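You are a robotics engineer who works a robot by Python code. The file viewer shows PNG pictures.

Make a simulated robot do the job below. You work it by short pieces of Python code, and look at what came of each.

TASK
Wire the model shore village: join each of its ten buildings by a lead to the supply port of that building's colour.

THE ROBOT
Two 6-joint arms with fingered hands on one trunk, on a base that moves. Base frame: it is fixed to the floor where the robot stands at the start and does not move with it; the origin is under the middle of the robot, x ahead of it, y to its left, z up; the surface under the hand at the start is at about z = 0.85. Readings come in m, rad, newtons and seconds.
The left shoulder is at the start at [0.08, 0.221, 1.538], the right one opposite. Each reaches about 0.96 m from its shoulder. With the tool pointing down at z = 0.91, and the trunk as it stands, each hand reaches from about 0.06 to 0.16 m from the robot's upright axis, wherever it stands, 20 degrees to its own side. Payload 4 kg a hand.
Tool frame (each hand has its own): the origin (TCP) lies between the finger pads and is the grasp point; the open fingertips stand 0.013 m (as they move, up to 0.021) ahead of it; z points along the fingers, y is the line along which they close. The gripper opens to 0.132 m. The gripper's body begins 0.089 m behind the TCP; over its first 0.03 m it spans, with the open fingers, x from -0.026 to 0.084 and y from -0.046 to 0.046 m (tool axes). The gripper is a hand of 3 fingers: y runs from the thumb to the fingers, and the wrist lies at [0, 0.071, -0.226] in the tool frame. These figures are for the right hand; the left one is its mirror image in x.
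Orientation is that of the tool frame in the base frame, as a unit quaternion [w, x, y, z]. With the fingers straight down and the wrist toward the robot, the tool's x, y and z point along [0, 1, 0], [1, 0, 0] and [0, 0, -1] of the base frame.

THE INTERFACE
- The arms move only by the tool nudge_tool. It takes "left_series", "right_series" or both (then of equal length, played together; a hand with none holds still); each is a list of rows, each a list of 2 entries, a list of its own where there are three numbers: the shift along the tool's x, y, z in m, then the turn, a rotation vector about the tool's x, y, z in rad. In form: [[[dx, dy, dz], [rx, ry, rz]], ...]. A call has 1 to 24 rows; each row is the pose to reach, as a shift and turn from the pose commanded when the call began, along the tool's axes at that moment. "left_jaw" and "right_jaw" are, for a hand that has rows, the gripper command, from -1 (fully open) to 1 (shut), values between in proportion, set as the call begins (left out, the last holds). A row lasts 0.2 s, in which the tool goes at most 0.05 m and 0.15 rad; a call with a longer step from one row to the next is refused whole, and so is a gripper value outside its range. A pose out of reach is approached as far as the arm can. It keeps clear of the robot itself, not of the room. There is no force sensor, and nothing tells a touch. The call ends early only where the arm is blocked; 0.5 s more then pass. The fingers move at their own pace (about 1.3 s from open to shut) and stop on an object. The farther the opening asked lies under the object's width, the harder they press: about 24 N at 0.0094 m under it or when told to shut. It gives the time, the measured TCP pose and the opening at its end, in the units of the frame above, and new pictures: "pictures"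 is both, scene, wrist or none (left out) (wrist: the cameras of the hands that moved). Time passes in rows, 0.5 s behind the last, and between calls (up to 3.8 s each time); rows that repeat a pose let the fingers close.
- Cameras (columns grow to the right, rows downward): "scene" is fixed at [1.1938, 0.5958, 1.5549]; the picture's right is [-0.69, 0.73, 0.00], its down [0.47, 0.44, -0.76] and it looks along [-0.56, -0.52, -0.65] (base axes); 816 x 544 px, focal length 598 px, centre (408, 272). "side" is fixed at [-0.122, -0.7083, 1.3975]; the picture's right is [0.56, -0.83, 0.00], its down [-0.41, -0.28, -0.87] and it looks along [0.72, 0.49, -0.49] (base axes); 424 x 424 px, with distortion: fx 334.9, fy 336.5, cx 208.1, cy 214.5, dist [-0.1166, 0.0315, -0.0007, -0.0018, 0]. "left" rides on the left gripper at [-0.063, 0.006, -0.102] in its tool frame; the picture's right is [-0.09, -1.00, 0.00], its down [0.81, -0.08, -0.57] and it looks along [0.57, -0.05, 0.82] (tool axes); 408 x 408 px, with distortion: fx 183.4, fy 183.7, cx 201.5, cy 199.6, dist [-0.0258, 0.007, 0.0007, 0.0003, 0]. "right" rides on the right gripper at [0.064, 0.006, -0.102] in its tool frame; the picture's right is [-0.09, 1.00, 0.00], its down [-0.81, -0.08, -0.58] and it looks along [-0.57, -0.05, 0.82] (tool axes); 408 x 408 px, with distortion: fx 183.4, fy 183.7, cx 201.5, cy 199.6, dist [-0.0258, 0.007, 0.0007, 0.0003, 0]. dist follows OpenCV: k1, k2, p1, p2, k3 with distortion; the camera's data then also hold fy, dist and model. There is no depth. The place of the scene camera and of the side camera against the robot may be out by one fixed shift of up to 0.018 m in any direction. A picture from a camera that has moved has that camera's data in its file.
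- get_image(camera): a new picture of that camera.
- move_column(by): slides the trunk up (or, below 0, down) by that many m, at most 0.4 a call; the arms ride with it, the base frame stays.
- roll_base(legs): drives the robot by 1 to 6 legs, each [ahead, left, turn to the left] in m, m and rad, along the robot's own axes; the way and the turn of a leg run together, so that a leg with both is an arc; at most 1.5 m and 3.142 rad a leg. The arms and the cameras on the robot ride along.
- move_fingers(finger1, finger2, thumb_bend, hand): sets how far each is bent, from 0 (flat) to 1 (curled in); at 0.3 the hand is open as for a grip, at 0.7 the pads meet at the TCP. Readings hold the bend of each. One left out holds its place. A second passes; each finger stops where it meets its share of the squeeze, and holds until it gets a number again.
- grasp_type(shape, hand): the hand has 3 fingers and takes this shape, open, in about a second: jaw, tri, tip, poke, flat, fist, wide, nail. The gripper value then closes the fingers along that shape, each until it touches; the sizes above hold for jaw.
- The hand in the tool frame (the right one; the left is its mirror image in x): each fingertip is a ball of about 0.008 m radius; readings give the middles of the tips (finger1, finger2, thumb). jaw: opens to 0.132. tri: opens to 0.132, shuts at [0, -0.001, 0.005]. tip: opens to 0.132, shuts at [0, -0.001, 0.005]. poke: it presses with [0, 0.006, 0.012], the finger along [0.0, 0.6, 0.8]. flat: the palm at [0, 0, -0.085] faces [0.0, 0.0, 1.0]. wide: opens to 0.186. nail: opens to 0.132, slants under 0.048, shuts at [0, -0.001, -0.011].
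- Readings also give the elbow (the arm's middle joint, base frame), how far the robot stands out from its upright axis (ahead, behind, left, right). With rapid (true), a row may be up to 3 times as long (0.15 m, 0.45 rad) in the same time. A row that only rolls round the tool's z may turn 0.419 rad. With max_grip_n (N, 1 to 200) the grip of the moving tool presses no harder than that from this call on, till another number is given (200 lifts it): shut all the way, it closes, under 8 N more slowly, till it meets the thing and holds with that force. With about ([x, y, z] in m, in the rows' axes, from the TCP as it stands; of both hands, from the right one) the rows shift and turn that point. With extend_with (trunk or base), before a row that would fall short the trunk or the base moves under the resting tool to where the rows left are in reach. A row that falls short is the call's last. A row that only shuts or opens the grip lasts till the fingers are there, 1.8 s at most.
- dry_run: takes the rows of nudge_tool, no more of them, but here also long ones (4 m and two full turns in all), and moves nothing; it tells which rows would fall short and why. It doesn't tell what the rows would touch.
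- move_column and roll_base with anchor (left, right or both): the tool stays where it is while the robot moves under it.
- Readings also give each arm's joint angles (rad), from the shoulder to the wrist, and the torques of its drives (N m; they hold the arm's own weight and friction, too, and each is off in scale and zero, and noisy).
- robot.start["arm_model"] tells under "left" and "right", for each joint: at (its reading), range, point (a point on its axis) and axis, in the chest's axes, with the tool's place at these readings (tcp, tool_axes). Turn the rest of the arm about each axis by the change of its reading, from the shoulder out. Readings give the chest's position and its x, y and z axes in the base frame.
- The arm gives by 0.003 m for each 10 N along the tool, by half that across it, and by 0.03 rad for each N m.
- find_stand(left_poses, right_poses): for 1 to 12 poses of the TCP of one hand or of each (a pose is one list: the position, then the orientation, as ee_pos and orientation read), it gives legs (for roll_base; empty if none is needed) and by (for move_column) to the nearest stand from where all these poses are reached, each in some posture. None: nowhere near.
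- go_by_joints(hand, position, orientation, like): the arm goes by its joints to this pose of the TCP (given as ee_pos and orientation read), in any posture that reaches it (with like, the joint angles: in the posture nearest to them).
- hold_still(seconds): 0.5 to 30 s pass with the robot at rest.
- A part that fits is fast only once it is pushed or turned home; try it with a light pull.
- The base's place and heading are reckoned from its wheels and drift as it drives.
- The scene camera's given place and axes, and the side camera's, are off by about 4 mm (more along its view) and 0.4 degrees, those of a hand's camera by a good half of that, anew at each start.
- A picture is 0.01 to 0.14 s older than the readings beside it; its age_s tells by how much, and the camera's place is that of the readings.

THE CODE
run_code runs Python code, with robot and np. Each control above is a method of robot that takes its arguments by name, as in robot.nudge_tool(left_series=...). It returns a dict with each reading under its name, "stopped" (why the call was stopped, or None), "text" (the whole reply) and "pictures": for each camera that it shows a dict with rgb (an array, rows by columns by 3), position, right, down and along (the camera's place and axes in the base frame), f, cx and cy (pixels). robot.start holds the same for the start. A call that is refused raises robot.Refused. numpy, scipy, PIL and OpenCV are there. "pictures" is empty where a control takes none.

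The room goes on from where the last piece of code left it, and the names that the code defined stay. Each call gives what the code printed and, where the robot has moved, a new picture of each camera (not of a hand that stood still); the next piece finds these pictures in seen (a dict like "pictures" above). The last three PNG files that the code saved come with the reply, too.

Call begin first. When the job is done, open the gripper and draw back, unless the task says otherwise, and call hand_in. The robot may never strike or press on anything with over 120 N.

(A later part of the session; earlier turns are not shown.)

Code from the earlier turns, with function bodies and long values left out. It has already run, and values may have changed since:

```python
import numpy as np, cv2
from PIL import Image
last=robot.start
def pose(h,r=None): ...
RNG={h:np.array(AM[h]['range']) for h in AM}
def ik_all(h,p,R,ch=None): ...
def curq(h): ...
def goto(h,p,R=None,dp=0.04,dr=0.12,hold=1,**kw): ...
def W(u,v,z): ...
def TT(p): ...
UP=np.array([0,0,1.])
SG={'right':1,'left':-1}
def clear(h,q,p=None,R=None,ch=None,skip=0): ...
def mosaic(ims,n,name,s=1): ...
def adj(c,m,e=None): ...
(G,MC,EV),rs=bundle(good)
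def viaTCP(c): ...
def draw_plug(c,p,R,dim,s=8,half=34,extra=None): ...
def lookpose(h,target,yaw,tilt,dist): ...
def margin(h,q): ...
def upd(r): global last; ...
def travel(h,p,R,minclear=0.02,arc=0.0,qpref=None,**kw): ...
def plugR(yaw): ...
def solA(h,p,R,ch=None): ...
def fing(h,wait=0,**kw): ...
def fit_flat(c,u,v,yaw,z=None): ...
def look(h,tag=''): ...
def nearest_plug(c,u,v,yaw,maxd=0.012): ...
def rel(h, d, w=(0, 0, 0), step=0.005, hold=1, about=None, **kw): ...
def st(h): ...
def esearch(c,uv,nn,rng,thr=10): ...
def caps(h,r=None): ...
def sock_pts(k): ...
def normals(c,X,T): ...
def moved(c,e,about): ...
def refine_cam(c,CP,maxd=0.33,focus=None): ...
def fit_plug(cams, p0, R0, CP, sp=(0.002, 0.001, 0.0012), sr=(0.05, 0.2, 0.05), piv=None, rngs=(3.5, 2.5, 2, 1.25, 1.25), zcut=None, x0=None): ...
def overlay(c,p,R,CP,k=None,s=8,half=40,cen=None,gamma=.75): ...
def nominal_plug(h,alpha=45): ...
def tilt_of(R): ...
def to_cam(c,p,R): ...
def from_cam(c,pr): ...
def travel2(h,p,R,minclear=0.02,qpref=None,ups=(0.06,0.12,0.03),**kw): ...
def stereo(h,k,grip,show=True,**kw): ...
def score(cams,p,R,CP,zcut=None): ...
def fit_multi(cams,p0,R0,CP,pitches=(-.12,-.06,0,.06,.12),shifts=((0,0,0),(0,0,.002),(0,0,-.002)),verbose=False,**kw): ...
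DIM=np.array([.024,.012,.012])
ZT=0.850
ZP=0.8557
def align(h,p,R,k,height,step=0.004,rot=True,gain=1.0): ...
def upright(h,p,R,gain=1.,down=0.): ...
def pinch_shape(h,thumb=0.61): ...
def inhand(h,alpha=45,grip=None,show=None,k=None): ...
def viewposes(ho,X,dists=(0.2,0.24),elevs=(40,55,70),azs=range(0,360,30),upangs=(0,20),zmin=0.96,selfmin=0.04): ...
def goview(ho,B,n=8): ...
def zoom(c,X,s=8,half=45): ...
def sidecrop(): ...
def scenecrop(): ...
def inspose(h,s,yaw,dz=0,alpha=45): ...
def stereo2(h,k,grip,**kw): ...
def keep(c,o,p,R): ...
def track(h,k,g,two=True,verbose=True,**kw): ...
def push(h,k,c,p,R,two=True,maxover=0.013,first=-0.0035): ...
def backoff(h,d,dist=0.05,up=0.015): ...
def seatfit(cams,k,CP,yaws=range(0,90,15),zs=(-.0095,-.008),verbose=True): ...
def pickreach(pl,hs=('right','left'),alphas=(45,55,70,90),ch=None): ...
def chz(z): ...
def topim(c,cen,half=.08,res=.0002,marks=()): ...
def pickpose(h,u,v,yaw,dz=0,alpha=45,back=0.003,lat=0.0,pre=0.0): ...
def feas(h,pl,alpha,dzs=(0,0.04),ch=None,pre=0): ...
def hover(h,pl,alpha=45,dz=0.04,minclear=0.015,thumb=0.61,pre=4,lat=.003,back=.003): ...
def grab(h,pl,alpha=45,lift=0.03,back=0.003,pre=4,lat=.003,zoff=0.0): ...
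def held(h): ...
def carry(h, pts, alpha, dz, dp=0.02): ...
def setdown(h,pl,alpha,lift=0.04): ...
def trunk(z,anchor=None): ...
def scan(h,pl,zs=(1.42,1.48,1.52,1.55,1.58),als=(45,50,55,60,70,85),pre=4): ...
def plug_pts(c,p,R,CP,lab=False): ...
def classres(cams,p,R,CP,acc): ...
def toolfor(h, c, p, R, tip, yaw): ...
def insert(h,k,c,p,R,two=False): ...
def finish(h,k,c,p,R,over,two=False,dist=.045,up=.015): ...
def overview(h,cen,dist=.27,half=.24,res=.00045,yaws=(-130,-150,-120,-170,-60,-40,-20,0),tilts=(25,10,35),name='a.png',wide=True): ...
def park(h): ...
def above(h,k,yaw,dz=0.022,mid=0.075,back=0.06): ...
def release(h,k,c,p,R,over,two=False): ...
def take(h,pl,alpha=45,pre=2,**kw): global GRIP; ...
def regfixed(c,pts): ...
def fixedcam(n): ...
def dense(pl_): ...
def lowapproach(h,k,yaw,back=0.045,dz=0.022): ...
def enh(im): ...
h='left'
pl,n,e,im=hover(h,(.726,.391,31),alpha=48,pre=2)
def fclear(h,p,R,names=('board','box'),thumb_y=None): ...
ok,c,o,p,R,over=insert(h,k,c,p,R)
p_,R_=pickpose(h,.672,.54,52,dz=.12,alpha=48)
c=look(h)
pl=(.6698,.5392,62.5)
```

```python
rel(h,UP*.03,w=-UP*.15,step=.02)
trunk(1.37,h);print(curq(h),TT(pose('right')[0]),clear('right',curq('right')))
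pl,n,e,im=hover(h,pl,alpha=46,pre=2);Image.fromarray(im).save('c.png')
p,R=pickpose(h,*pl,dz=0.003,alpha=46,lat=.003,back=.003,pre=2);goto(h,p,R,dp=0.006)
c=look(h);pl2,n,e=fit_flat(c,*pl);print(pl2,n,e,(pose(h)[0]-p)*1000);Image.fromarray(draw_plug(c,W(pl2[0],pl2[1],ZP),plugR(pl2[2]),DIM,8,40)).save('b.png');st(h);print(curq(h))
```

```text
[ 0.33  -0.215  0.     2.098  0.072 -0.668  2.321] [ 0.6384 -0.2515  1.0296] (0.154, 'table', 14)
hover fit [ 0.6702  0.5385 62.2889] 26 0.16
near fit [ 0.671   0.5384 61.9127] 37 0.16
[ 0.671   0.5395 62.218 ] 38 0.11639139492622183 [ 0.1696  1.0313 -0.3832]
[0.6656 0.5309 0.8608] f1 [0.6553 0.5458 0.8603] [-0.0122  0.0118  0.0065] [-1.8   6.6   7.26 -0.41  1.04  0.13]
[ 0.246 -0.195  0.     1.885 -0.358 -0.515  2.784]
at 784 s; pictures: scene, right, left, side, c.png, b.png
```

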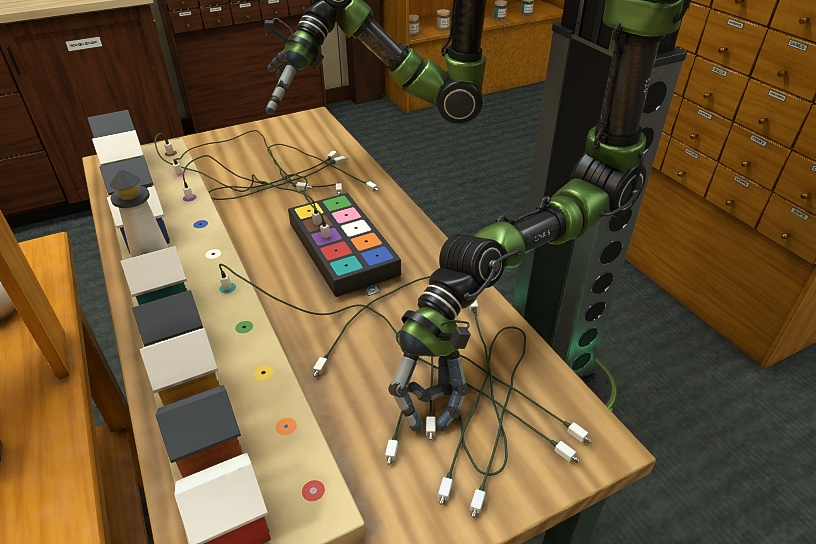

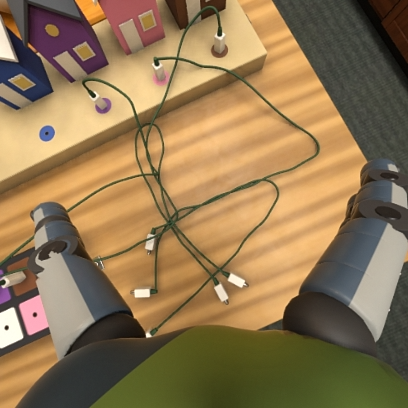

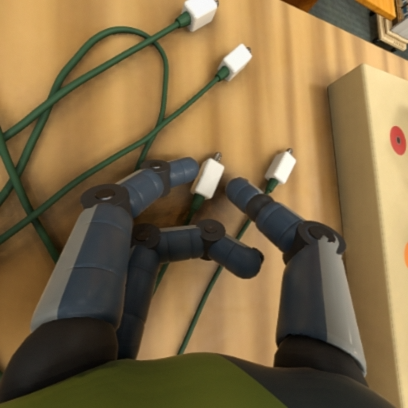

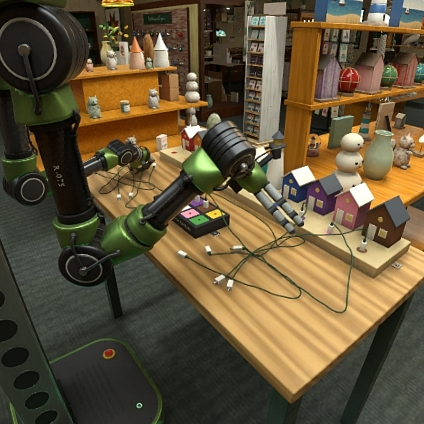

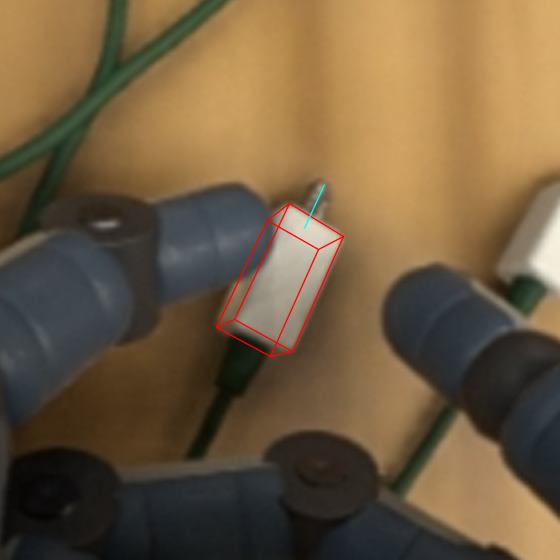

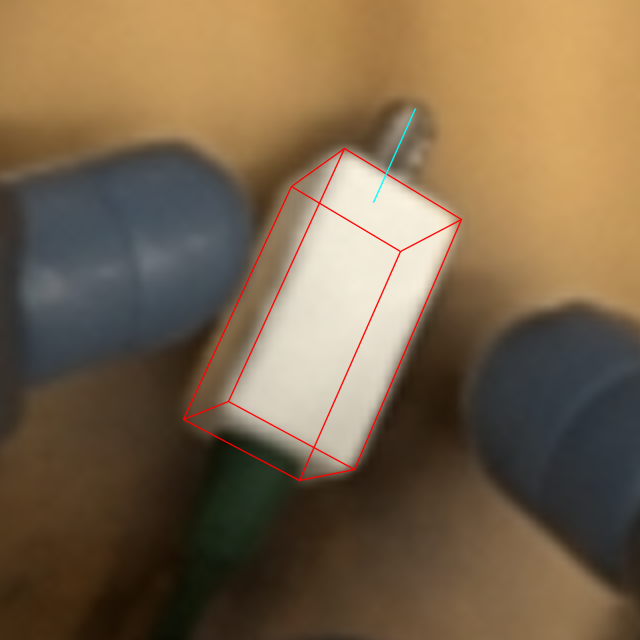

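```python
pl=pl2
tp,tR=pose(h);tpc=c['position']-(adj(viaTCP(c),MC[h])['position']-tp)
p,R=pickpose(h,*pl,dz=0.0002,alpha=46,lat=.0003,back=.003,pre=2);rel(h,p-tpc,step=.002);st(h)
fing(h,thumb_bend=0.665);print(last[h+'_fingertips'],last[h+'_bend'])
c=look(h);pl3,n,e=fit_flat(c,*pl);print(pl3);a=draw_plug(c,W(pl3[0],pl3[1],ZP),plugR(pl3[2]),DIM,8,40)
fing(h,finger1=0.78,thumb_bend=0.78);print(last[h+'_fingertips'],last[h+'_bend'])
upd(robot.hold_still(seconds=.5));print(last[h+'_fingertips'],last[h+'_bend'])
rel(h,UP*.02,step=.008);print(last[h+'_fingertips'],last[h+'_bend'])
c,p,R,inf=inhand(h,46);GRIP=to_cam(c,p,R);mosaic([a,overlay(c,p,R,caps(h),None,8,40,cen=p)],2,'c.png')
```

```text
[0.6674 0.529  0.8585] f1 [0.6568 0.5417 0.8592] [-0.0112  0.0114  0.0042] [-2.24  7.39  7.12 -0.33  0.78  0.16]
[[-0.0121, 0.0117, 0.0055], [0.0114, -0.0216, -0.0448], [-0.0006, -0.016, 0.004]] [0.68, 1.0, 0.65]
[ 0.6716  0.5376 60.7163]
[[-0.0119, 0.0157, 0.0053], [0.0114, -0.0216, -0.0448], [0.0002, -0.0043, 0.0012]] [0.65, 1.0, 0.76]
[[-0.0119, 0.0157, 0.0053], [0.0114, -0.0216, -0.0448], [0.0002, -0.0043, 0.0012]] [0.65, 1.0, 0.76]
[[-0.0119, 0.0157, 0.0053], [0.0114, -0.0216, -0.0448], [-0.0005, -0.0041, 0.0007]] [0.65, 1.0, 0.76]
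inhand [-0.002  -0.0001 -0.0012  0.0152 -0.0322 -0.1001] score 0.85 [92] tilt [38.9398 41.9419]
at 789 s; pictures: scene, left, side, c.png
```

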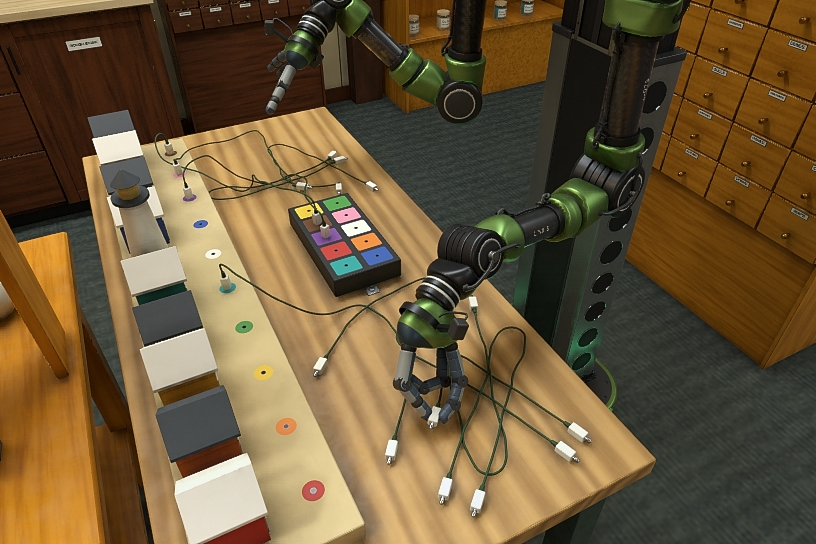

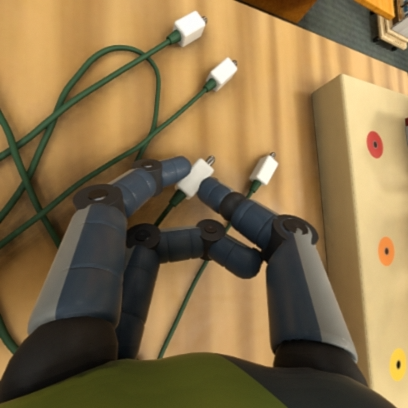

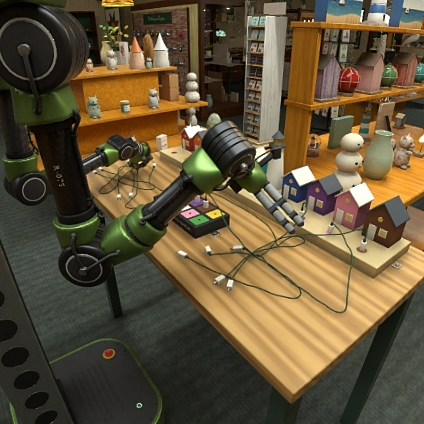

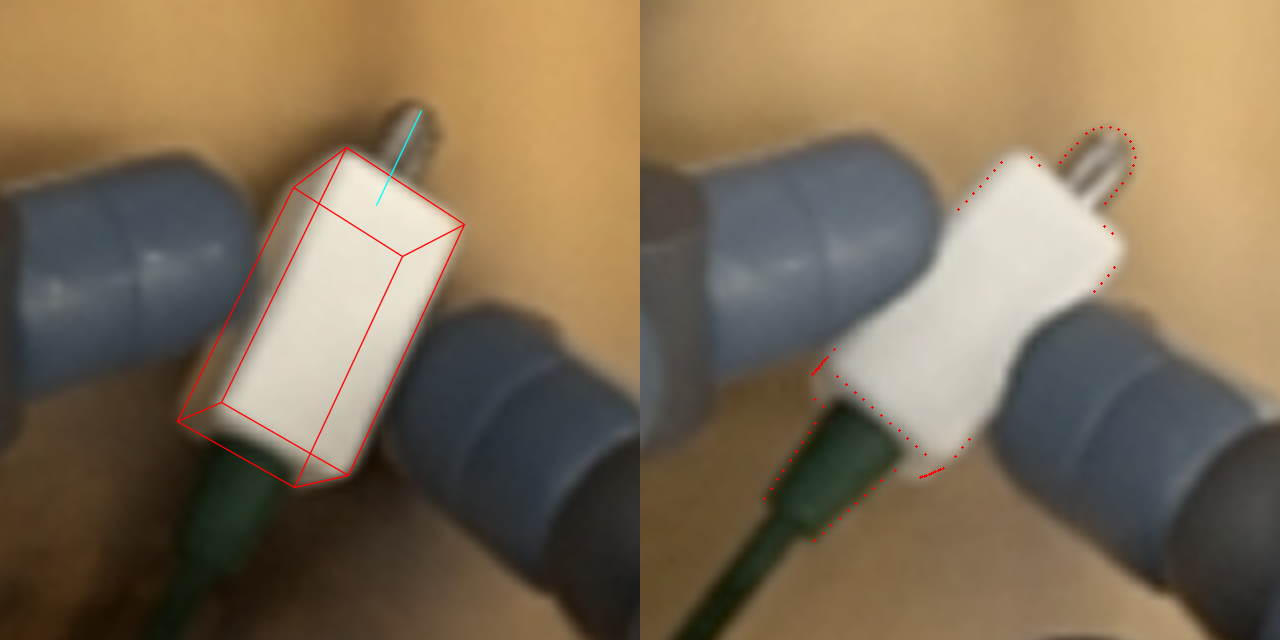

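```python
rel(h,-UP*.0187,step=.006);fing(h,finger1=0.66,thumb_bend=0.63);fing(h,finger1=0.68,thumb_bend=.63);st(h)
c=look(h);pl,n,e=fit_flat(c,*pl);print(pl,n,e)
ZOFF={'left':.0014,'right':0.}
def regrab(h,pl,alpha=45,pre=2,back=.003,lift=.02,zoff=None):
    global GRIP
    zoff=ZOFF[h] if zoff is None else zoff
    c=look(h);tp,tR=pose(h);tpc=c['position']-(adj(viaTCP(c),MC[h])['position']-tp)
    p,R=pickpose(h,*pl,dz=-0.0003+zoff,alpha=alpha,lat=.0003,back=back,pre=pre);rel(h,p-tpc,step=.002);st(h)
    fing(h,thumb_bend=0.665);fing(h,finger1=0.78,thumb_bend=0.78,wait=.5);rel(h,UP*lift,step=.008);print(last[h+'_fingertips'],last[h+'_bend'])
    c,p,R,inf=inhand(h,alpha);GRIP=to_cam(c,p,R);mosaic([overlay(c,p,R,caps(h),None,8,40,cen=p)],1,'c.png')
regrab(h,pl,46)
```

```text
[0.6674 0.5302 0.8595] f1 [0.6585 0.5434 0.8615] [-0.0123  0.0094  0.004 ] [-1.57  7.2   7.33 -0.34  0.95  0.08]
[ 0.6733  0.5347 58.2856] 38 0.11975003312762499
[0.6713 0.5251 0.8596] f1 [0.6607 0.5381 0.8605] [-0.0116  0.0113  0.0041] [-2.04  7.37  7.62 -0.44  0.83  0.15]
[[-0.0118, 0.0197, 0.0072], [0.0114, -0.0216, -0.0448], [-0.0007, -0.0001, -0.0016]] [0.62, 1.0, 0.81]
inhand [-0.0006  0.0001 -0.0018  0.0299  0.0295  0.0246] score 0.84 [85] tilt [38.5218 42.4041]
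at 798 s; pictures: scene, left, side, c.png
```

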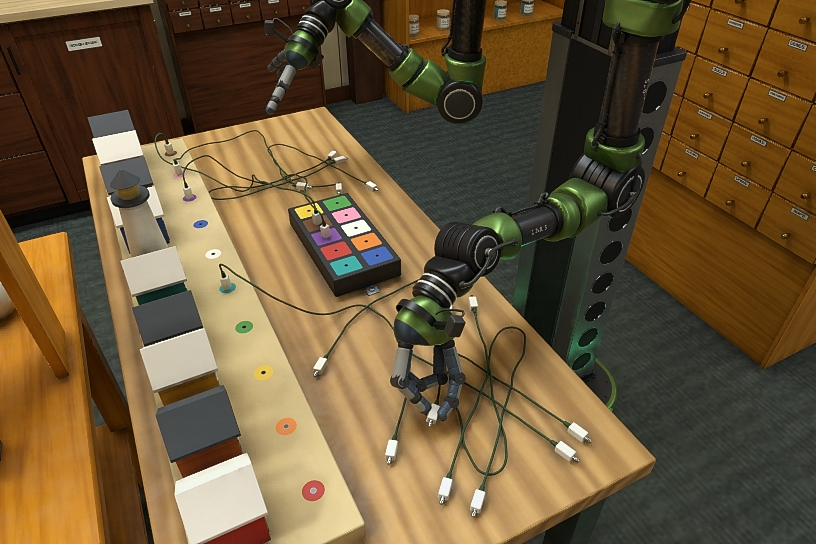

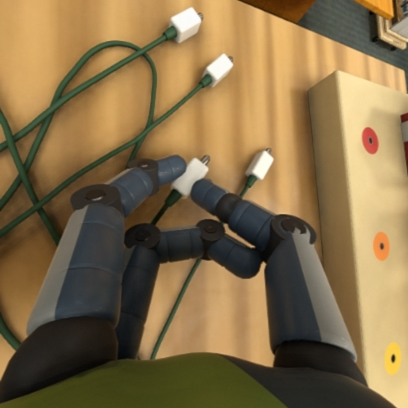

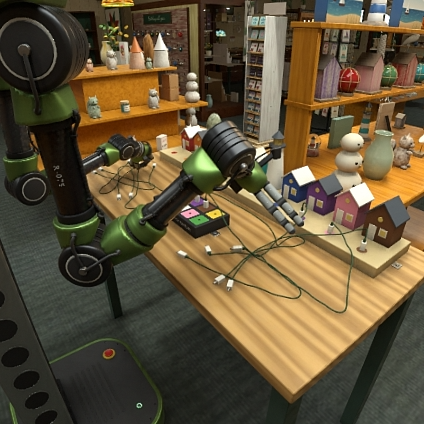

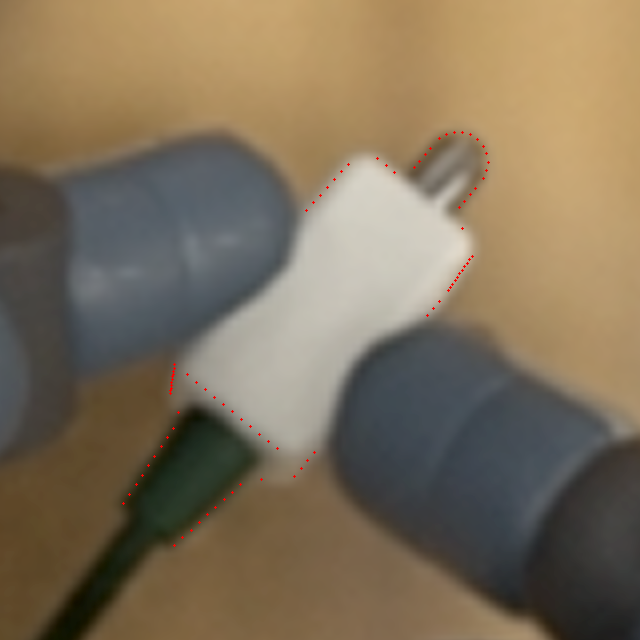

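```python
rel(h,-UP*.015,step=.006)
for tb in (.78,.76,.74,.725):
    fing(h,thumb_bend=tb);print(tb,last[h+'_fingertips'][0],last[h+'_fingertips'][2],last[h+'_bend'],last[h+'_grip_width'])
c,p,R,inf=inhand(h,46);mosaic([overlay(c,p,R,caps(h),None,8,40,cen=p)],1,'c.png')
```

```text
0.78 [-0.0116, 0.0258, 0.0097] [-0.0001, 0.0053, -0.0022] [0.58, 0.99, 0.76] 0.0112
0.76 [-0.0116, 0.0258, 0.0097] [-0.0004, 0.0014, -0.0005] [0.58, 1.0, 0.78] 0.0135
0.74 [-0.0128, 0.0257, 0.0068] [0.0001, -0.0044, 0.0021] [0.58, 1.0, 0.73] 0.0186
0.725 [-0.0128, 0.0257, 0.0068] [-0.0001, -0.0061, 0.0025] [0.58, 1.0, 0.72] 0.0192
inhand [-0.0006  0.0012 -0.0024  0.0189  0.4724 -0.0396] score 0.59 [70] tilt [29.0692 42.0824]
at 803 s; pictures: scene, left, side, c.png
```

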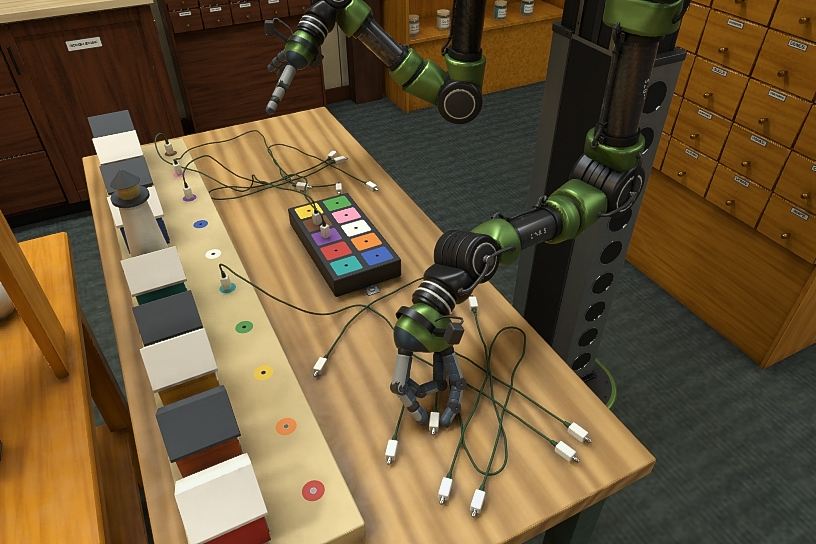

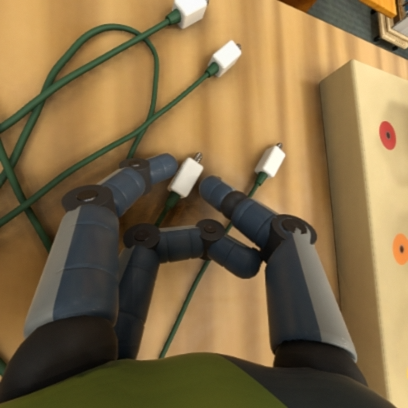

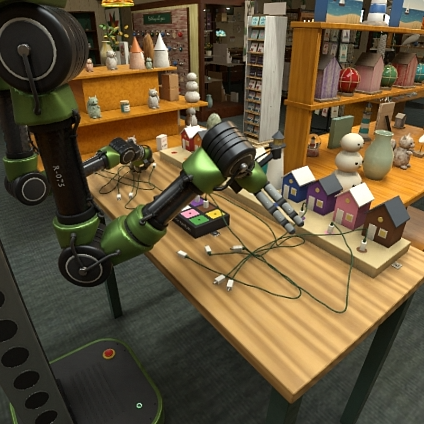

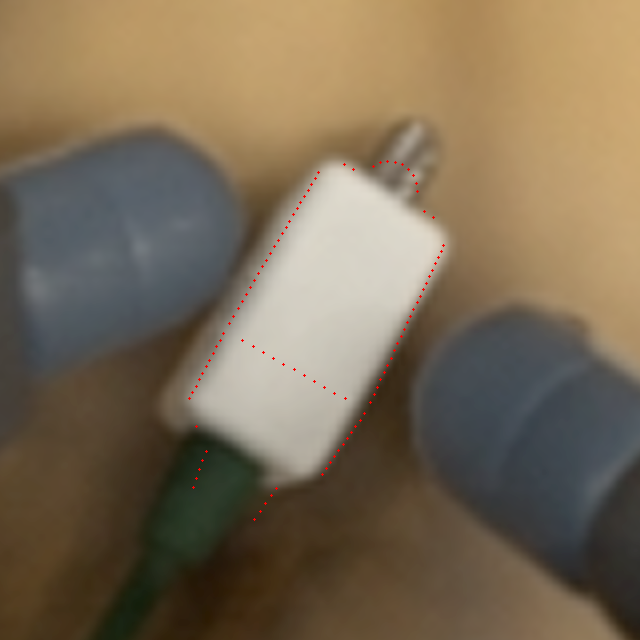

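```python
fing(h,finger1=0.6,thumb_bend=.61);rel(h,UP*.02,step=.008)
pinch_shape(h,.61);c=look(h);pl=fit_flat(c,*nearest_plug(c,.67,.54,58,maxd=.03))[0];print(pl)
THB=.735
def grab(h,pl,alpha=45,lift=0.03,back=0.003,pre=4,lat=.003,zoff=0.0):
    zoff+=ZOFF[h]
    p,R=pickpose(h,*pl,dz=0.003+zoff,alpha=alpha,lat=lat,back=back,pre=pre);goto(h,p,R,dp=0.006)
    c=look(h);pl2,n,e=fit_flat(c,*pl)
    if n>22 and e<.35 and np.hypot(*(pl2-pl)[:2])<.004: pl=pl2
    else: print('fit doubt',pl2,n,e)
    tp,tR=pose(h);tpc=c['position']-(adj(viaTCP(c),MC[h])['position']-tp)
    p,R=pickpose(h,*pl,dz=-0.0003+zoff,alpha=alpha,lat=.0008,back=back,pre=pre);print('last move',(TT(p-tpc)*1000).round(1),'cam-tcp',(TT(tpc-tp)*1000).round(1));rel(h,p-tpc,step=.002)
    fing(h,thumb_bend=0.665);r=fing(h,finger1=0.78,thumb_bend=THB,wait=.5)
    rel(h,UP*lift,step=.008);print('grip',last[h+'_fingertips'][0],last[h+'_fingertips'][2],last[h+'_grip_width'])
    return pl
ZOFF['left']=.0007
take(h,pl,alpha=46)
```

```text
[ 0.6676  0.5414 53.9823]
hover fit [ 0.6665  0.5422 57.1852] 10 0.15
near fit [ 0.6668  0.5408 58.0209] 13 0.16
Traceback (most recent call last):
  File "code116", line 16, in <module>
    take(h,pl,alpha=46)
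    ~~~~^^^^^^^^^^^^^^^
  File "code84", line 5, in take
    assert n>=24 and e<.3,'plug fit poor'
           ^^^^^^^^^^^^^^
AssertionError: plug fit poor
at 811 s; pictures: scene, left, side, c.png
```

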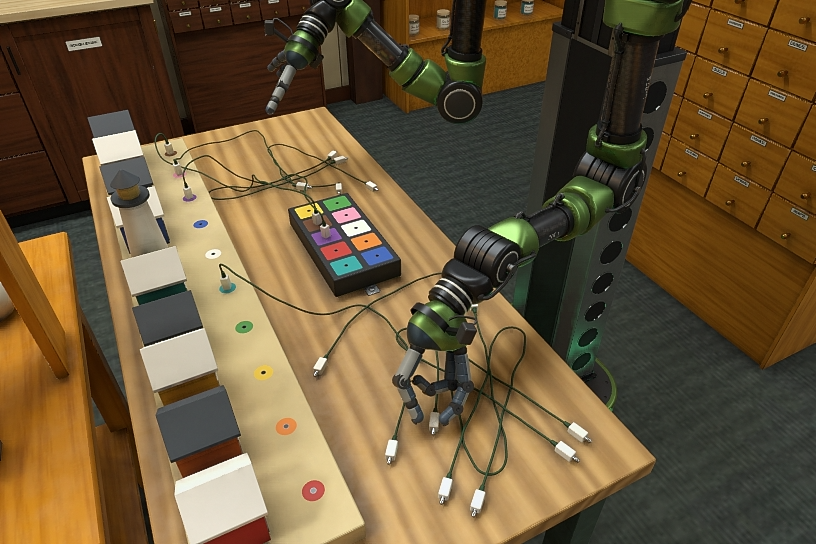

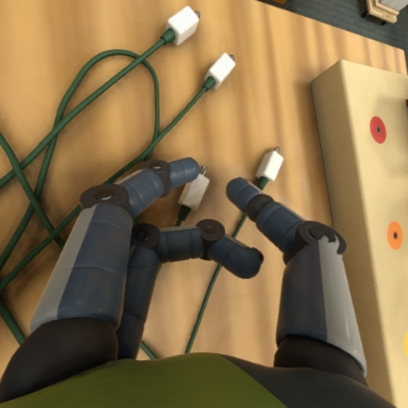

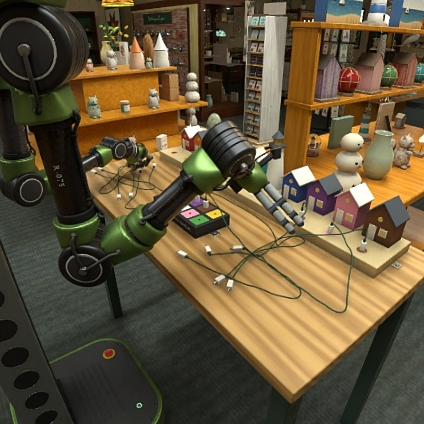

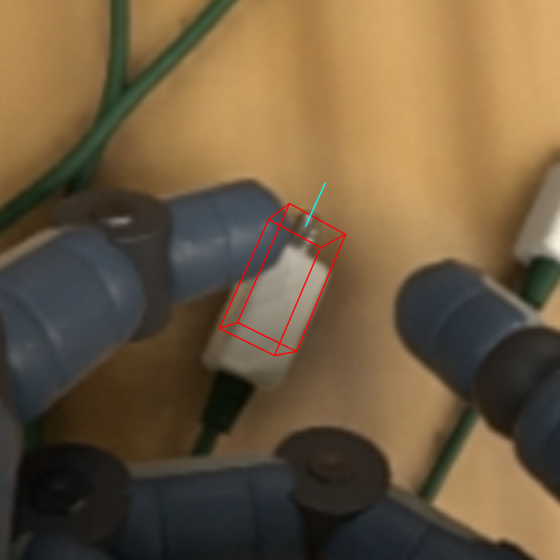

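```python
def refit(c,pl,ds=(-.012,-.006,0,.006,.012),ls=(-.005,0,.005),ys=(0,)):
    res=[]
    for a in ds:
        for b in ls:
            for y in ys:
                r=np.radians(pl[2]);u=pl[0]+a*np.cos(r)-b*np.sin(r);v=pl[1]+a*np.sin(r)+b*np.cos(r)
                try: x,n,e=fit_flat(c,u,v,pl[2]+y)
                except Exception: continue
                res.append((n-30*e,x,n,e))
    res.sort(key=lambda a:-a[0]);return res[0][1:]
c=look(h);pl,n,e=refit(c,(.6668,.5408,58));print(pl,n,e)
take(h,pl,alpha=46)
```

```text
[ 0.6629  0.5349 55.8783] 18 0.12887978049083695
hover fit [ 0.6624  0.5351 57.0178] 26 0.15
near fit [ 0.662   0.5349 57.2339] 29 0.13
last move [ 1.5 -1.7 -1.8] cam-tcp [-0.6 -0.3 -1.1]
grip [-0.0121, 0.012, 0.0042] [0.0002, -0.0099, 0.0052] 0.0095
inhand [-0.0013  0.     -0.0014  0.0424 -0.0676  0.031 ] score 0.82 [89] tilt [29.9779 48.6455]
at 820 s; pictures: scene, left, side, c.png
```

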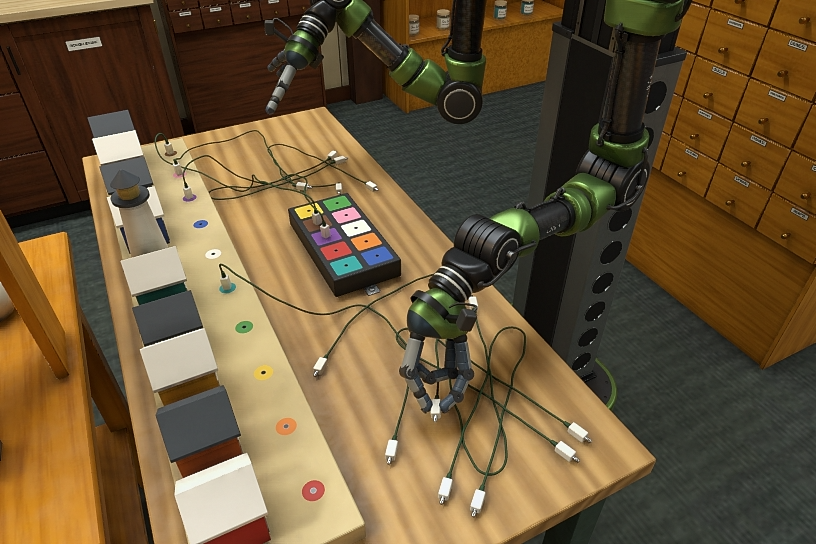

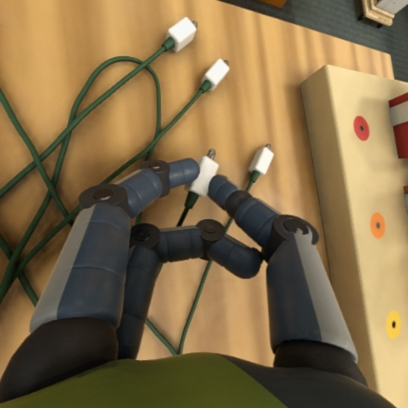

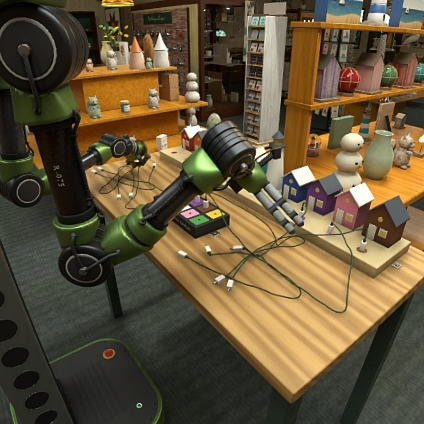

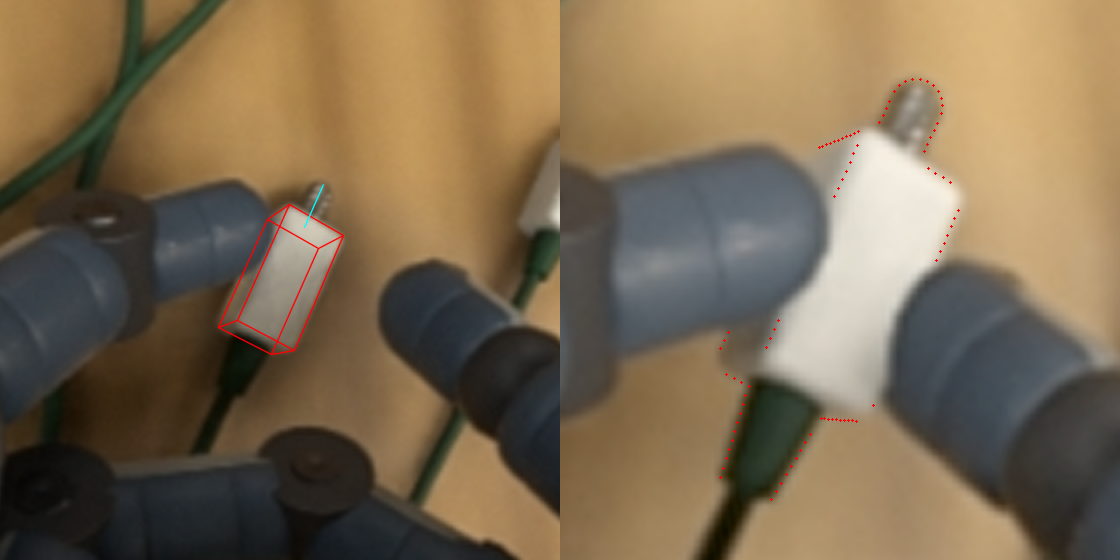

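```python
rel(h,UP*.03+W(0,-.02,0),w=-UP*.15,step=.015);trunk(1.44)
p_,R_=inspose(h,W(.74,.52,ZT),160,dz=.13);travel(h,p_,R_,qpref=solA(h,p_,R_));print(curq(h),held(h))
k='Bred';c,p,R,inf=above(h,k,160,mid=.07,back=.06)
```

```text
[ 0.492  0.145  0.     1.887 -0.094 -1.34  -1.721] True
inhand [-0.0024  0.     -0.0019  0.016  -0.0009  0.0066] score 0.79 [97] tilt [-0.8563 -2.6974]
tip [ 2.5703 -4.3871 13.4338] from pick fit [ 1.3828 -3.985  13.3734] [-5.7577 -1.7739]
at 836 s; pictures: scene, right, left, side, a.png
```

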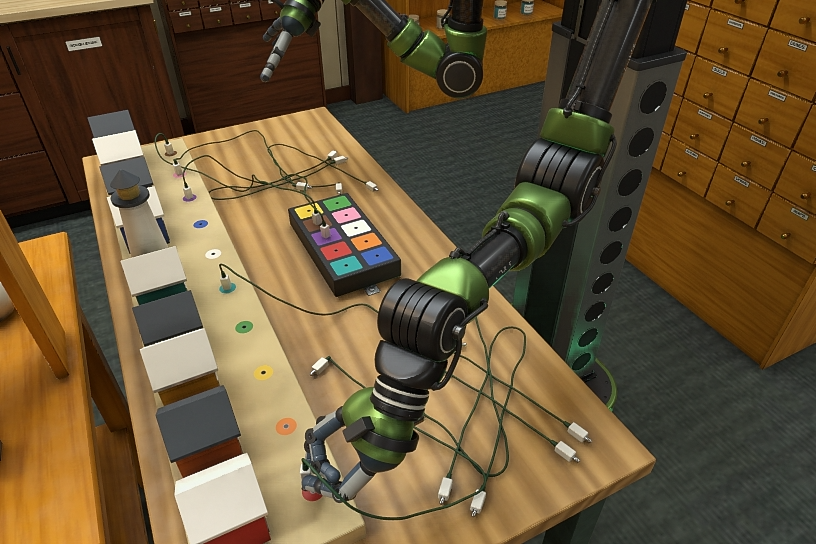

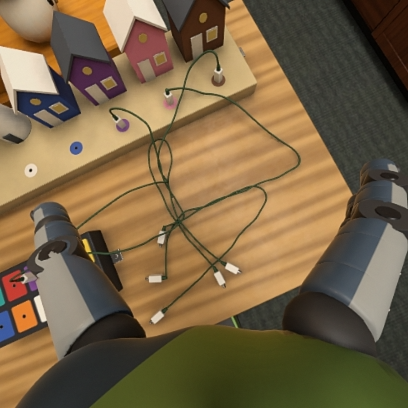

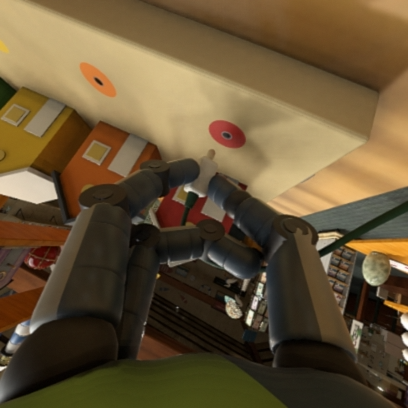

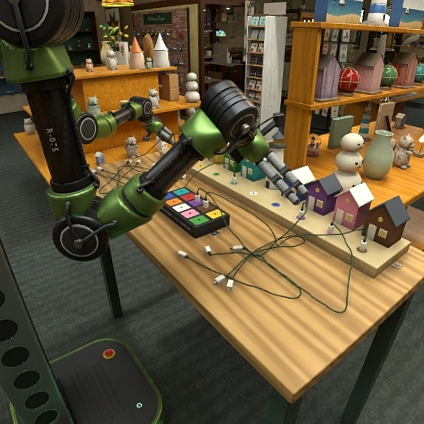

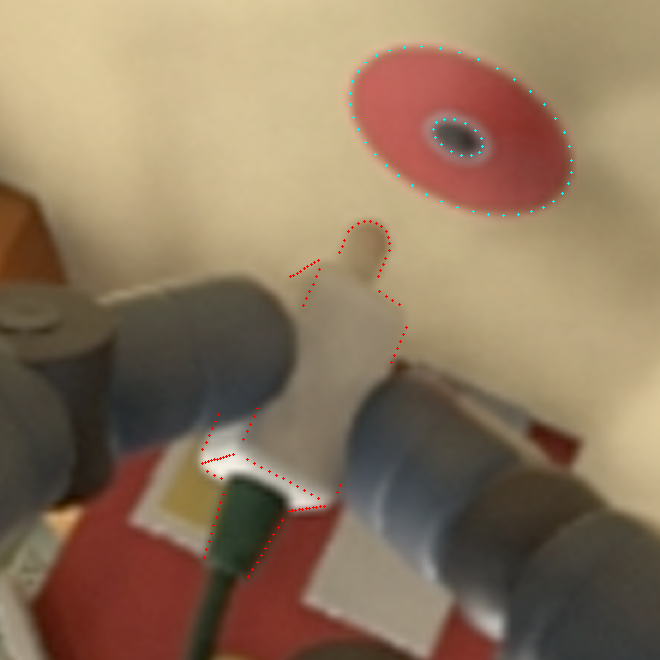

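```python
ok,c,o,p,R,over=insert(h,k,c,p,R)
if ok: d=finish(h,k,c,p,R,over)
```

```text
tip [-0.35  0.    6.34] tilt [-0.  0.] dx [ 0.   0.  -0.  -0.1  0.1  0. ] rms 0.24 tq [17.83  7.52 -0.05  0.83]
tip [0.52 0.4  2.15] tilt [0.1 0.1] dx [ 0.  -0.  -0.  -0.3  0.1 -0.1] rms 0.22 tq [17.65  7.8   0.01  0.8 ]
tip [ 0.85 -0.12 -1.91] tilt [ 2.7 -0.5] dx [-0.4  0.1 -0.1  1.   2.4 -0.6] rms 0.24 tq [16.54  5.47 -0.14  0.44]
tip [ 0.79 -0.16 -2.9 ] tilt [2.4 0. ] dx [-0.2  0.1 -0.1  0.3 -0.5 -0.2] rms 0.22 tq [15.76  4.95 -0.2   0.22]
tip [ 0.59 -0.08 -4.11] tilt [-0.   1.1] dx [-0.3  0.1 -0.   0.5 -2.6  0.2] rms 0.23 tq [14.26  3.52 -0.21 -0.04]
tip [ 0.31 -0.09 -5.24] tilt [-1.   1.1] dx [-0.4  0.4 -0.  -0.9 -1.   0.4] rms 0.25 tq [12.61  2.38 -0.27 -0.33]
tip [-0.24 -0.1  -9.24] tilt [-1.1 -0.5] dx [-0.   0.3  0.  -0.1  0.7  1.3] rms 0.23 tq [13.72  3.6  -0.46  0.17]
seated 6.3
Bred tip [-0.11  0.01 -9.24] tilt [ 0.3 -0. ] score 0.74 [-9.2, -9.2, -9.3, -9.3]
[0.8506 0.5792 0.9032] f1 [0.8436 0.5545 0.9   ] [-0.012   0.0226  0.0038] [-1.04 17.63  7.18  0.09  0.63  0.26]
Bred tip [-0.18 -0.08 -9.36] tilt [-0.   0.7] score 0.78 [-9.4, -9.4, -9.4, -9.4]
at 847 s; pictures: scene, left, side, a.png, b.png
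```

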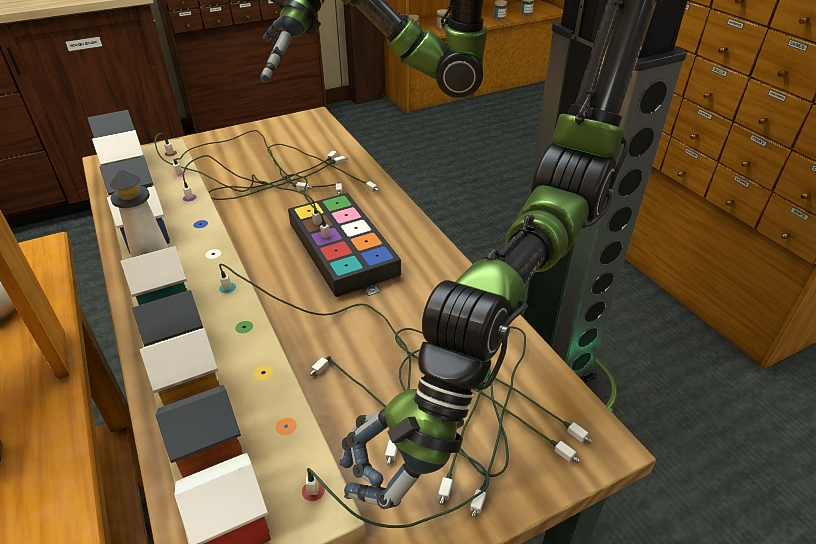

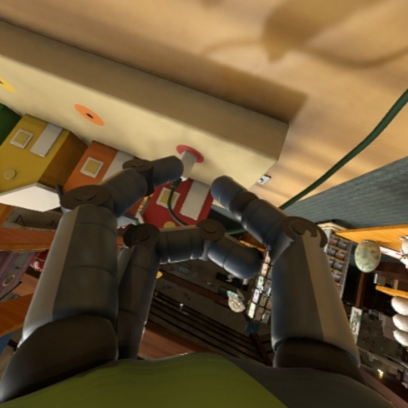

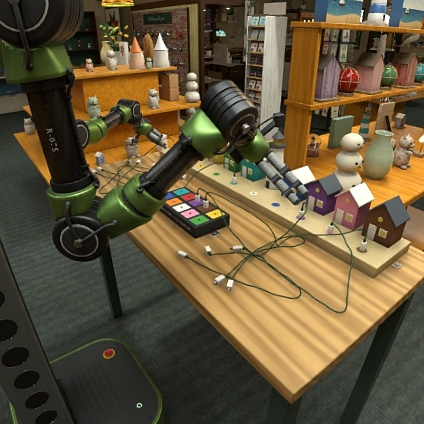

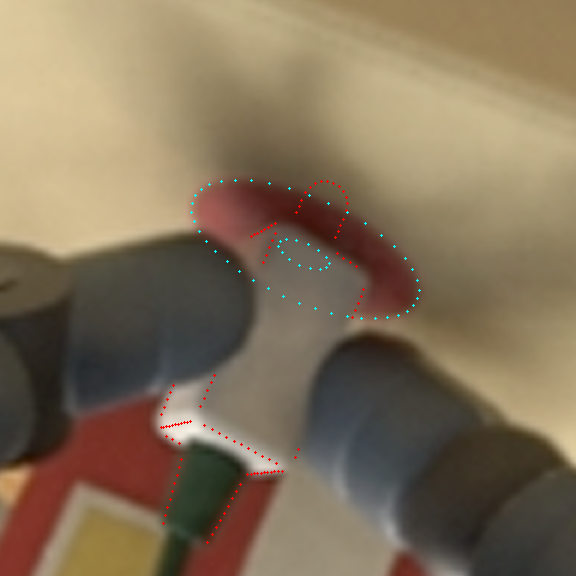

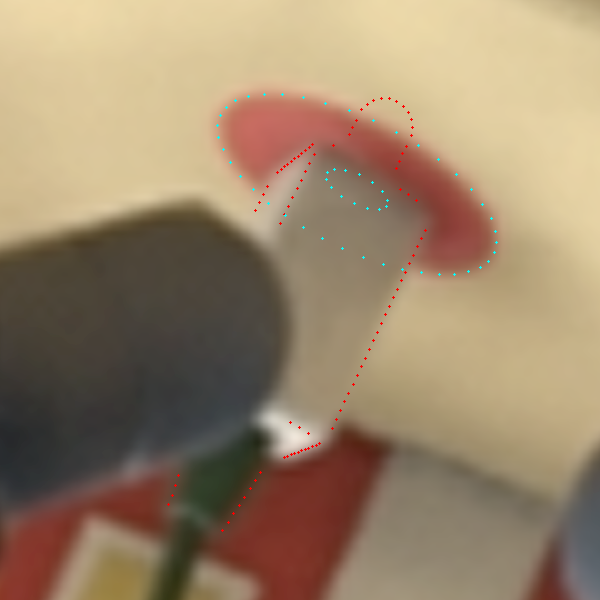

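```python
rel(h,d*.02+W(0,-.02,0)+UP*.04,step=.015);rel(h,UP*.08+W(-.02,-.04,0),step=.03)
c,f=overview(h,(.67,.48),dist=.27,half=.24,res=.00045)
```

```text
[[   0.4844    0.3505 -113.4531]
 [   0.769     0.3646   28.1328]
 [   0.5627    0.4189  161.0283]
 [   0.7342    0.5493   52.1671]
 [   0.697     0.6316   45.5943]
 [   0.4908    0.6395  106.5813]
 [   0.5254    0.656   107.6715]
 [   0.6685    0.6652   38.6139]]
at 854 s; pictures: scene, left, side, a.png
```

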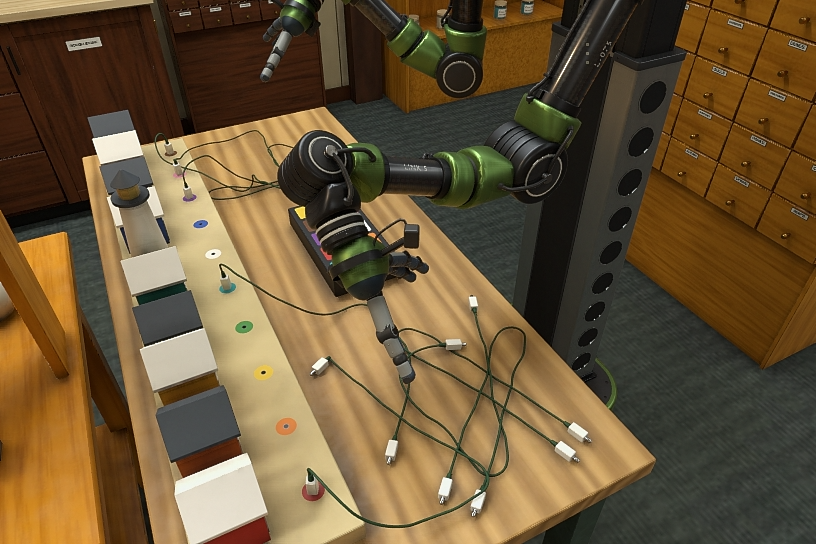

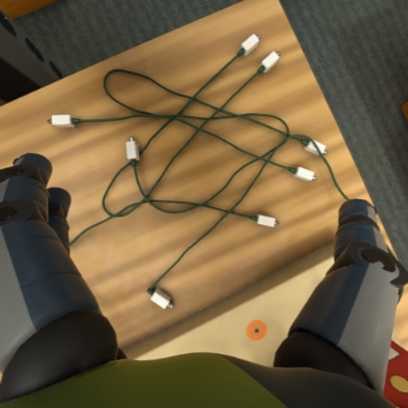

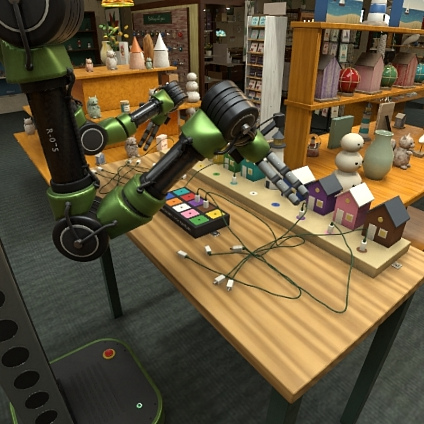

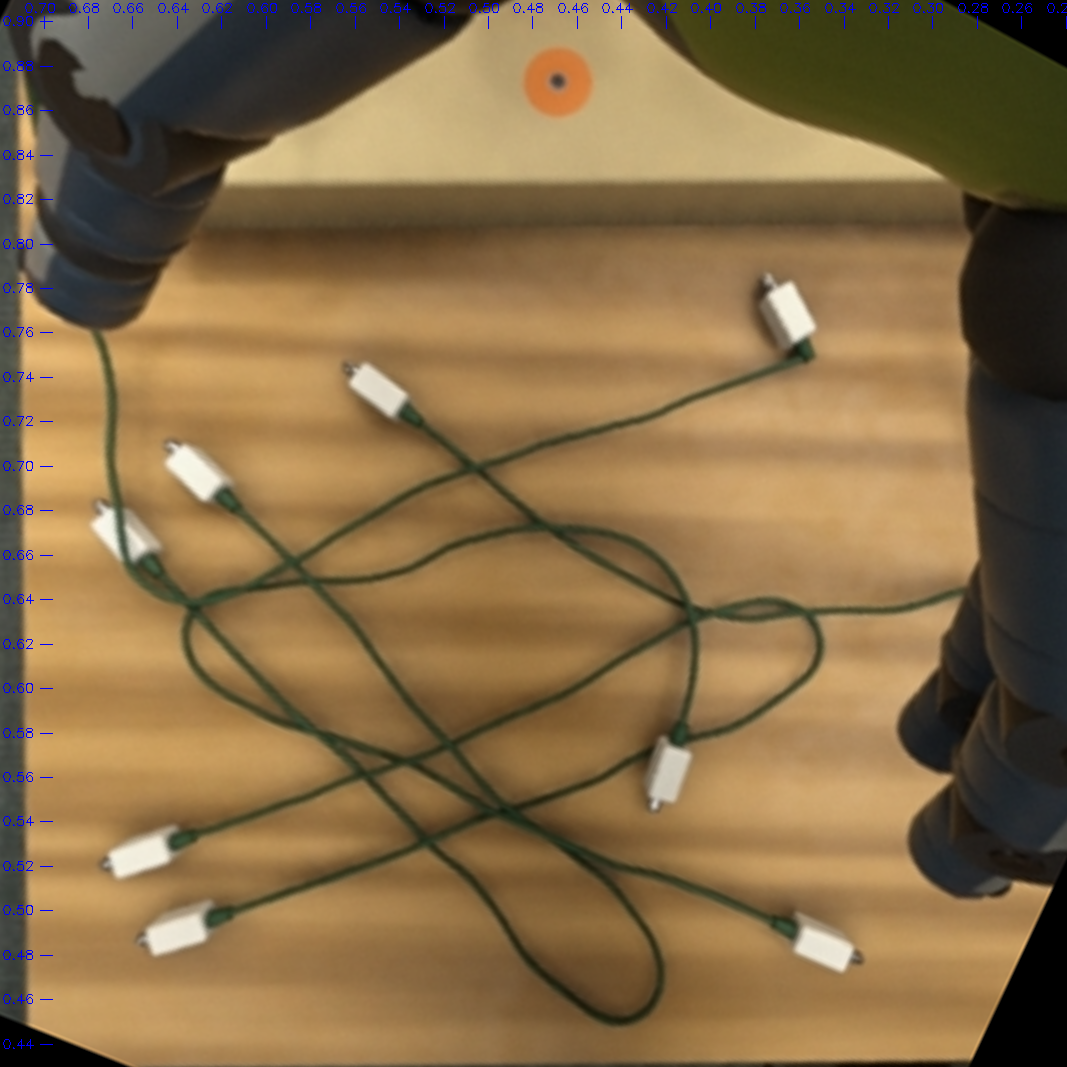

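```python
def closeups(h,cens,dist=.165,yaws=(0,-20,20,40,60,90,120),half=.065,res=.00018,minclear=.02):
    CU=[]
    for cen in cens:
        q0=curq(h);opts=[]
        for y_ in yaws:
            p_,R_=lookpose(h,W(*cen,ZT),-y_*SG[h],33,dist);q=solA(h,p_,R_)
            if q is None or margin(h,q)<.1 or q[5]>-.2 or clear(h,q,p_,R_)[0]<minclear: continue
            opts.append((np.abs(q-q0).max(),p_,R_,q))
        opts.sort(key=lambda a:a[0])
        for _,p_,R_,q in opts:
            try: travel2(h,p_,R_,minclear=minclear,qpref=q);CU.append((cen,look(h)));break
            except RuntimeError as e: pass
    return CU,[enh(topim(c,cen,half,res)) for cen,c in CU]
CU,ims=closeups(h,[(.65,.60),(.66,.47)],dist=.175)
mosaic(ims,2,'a.png')
```

```text
at 868 s; pictures: scene, left, side, a.png
```

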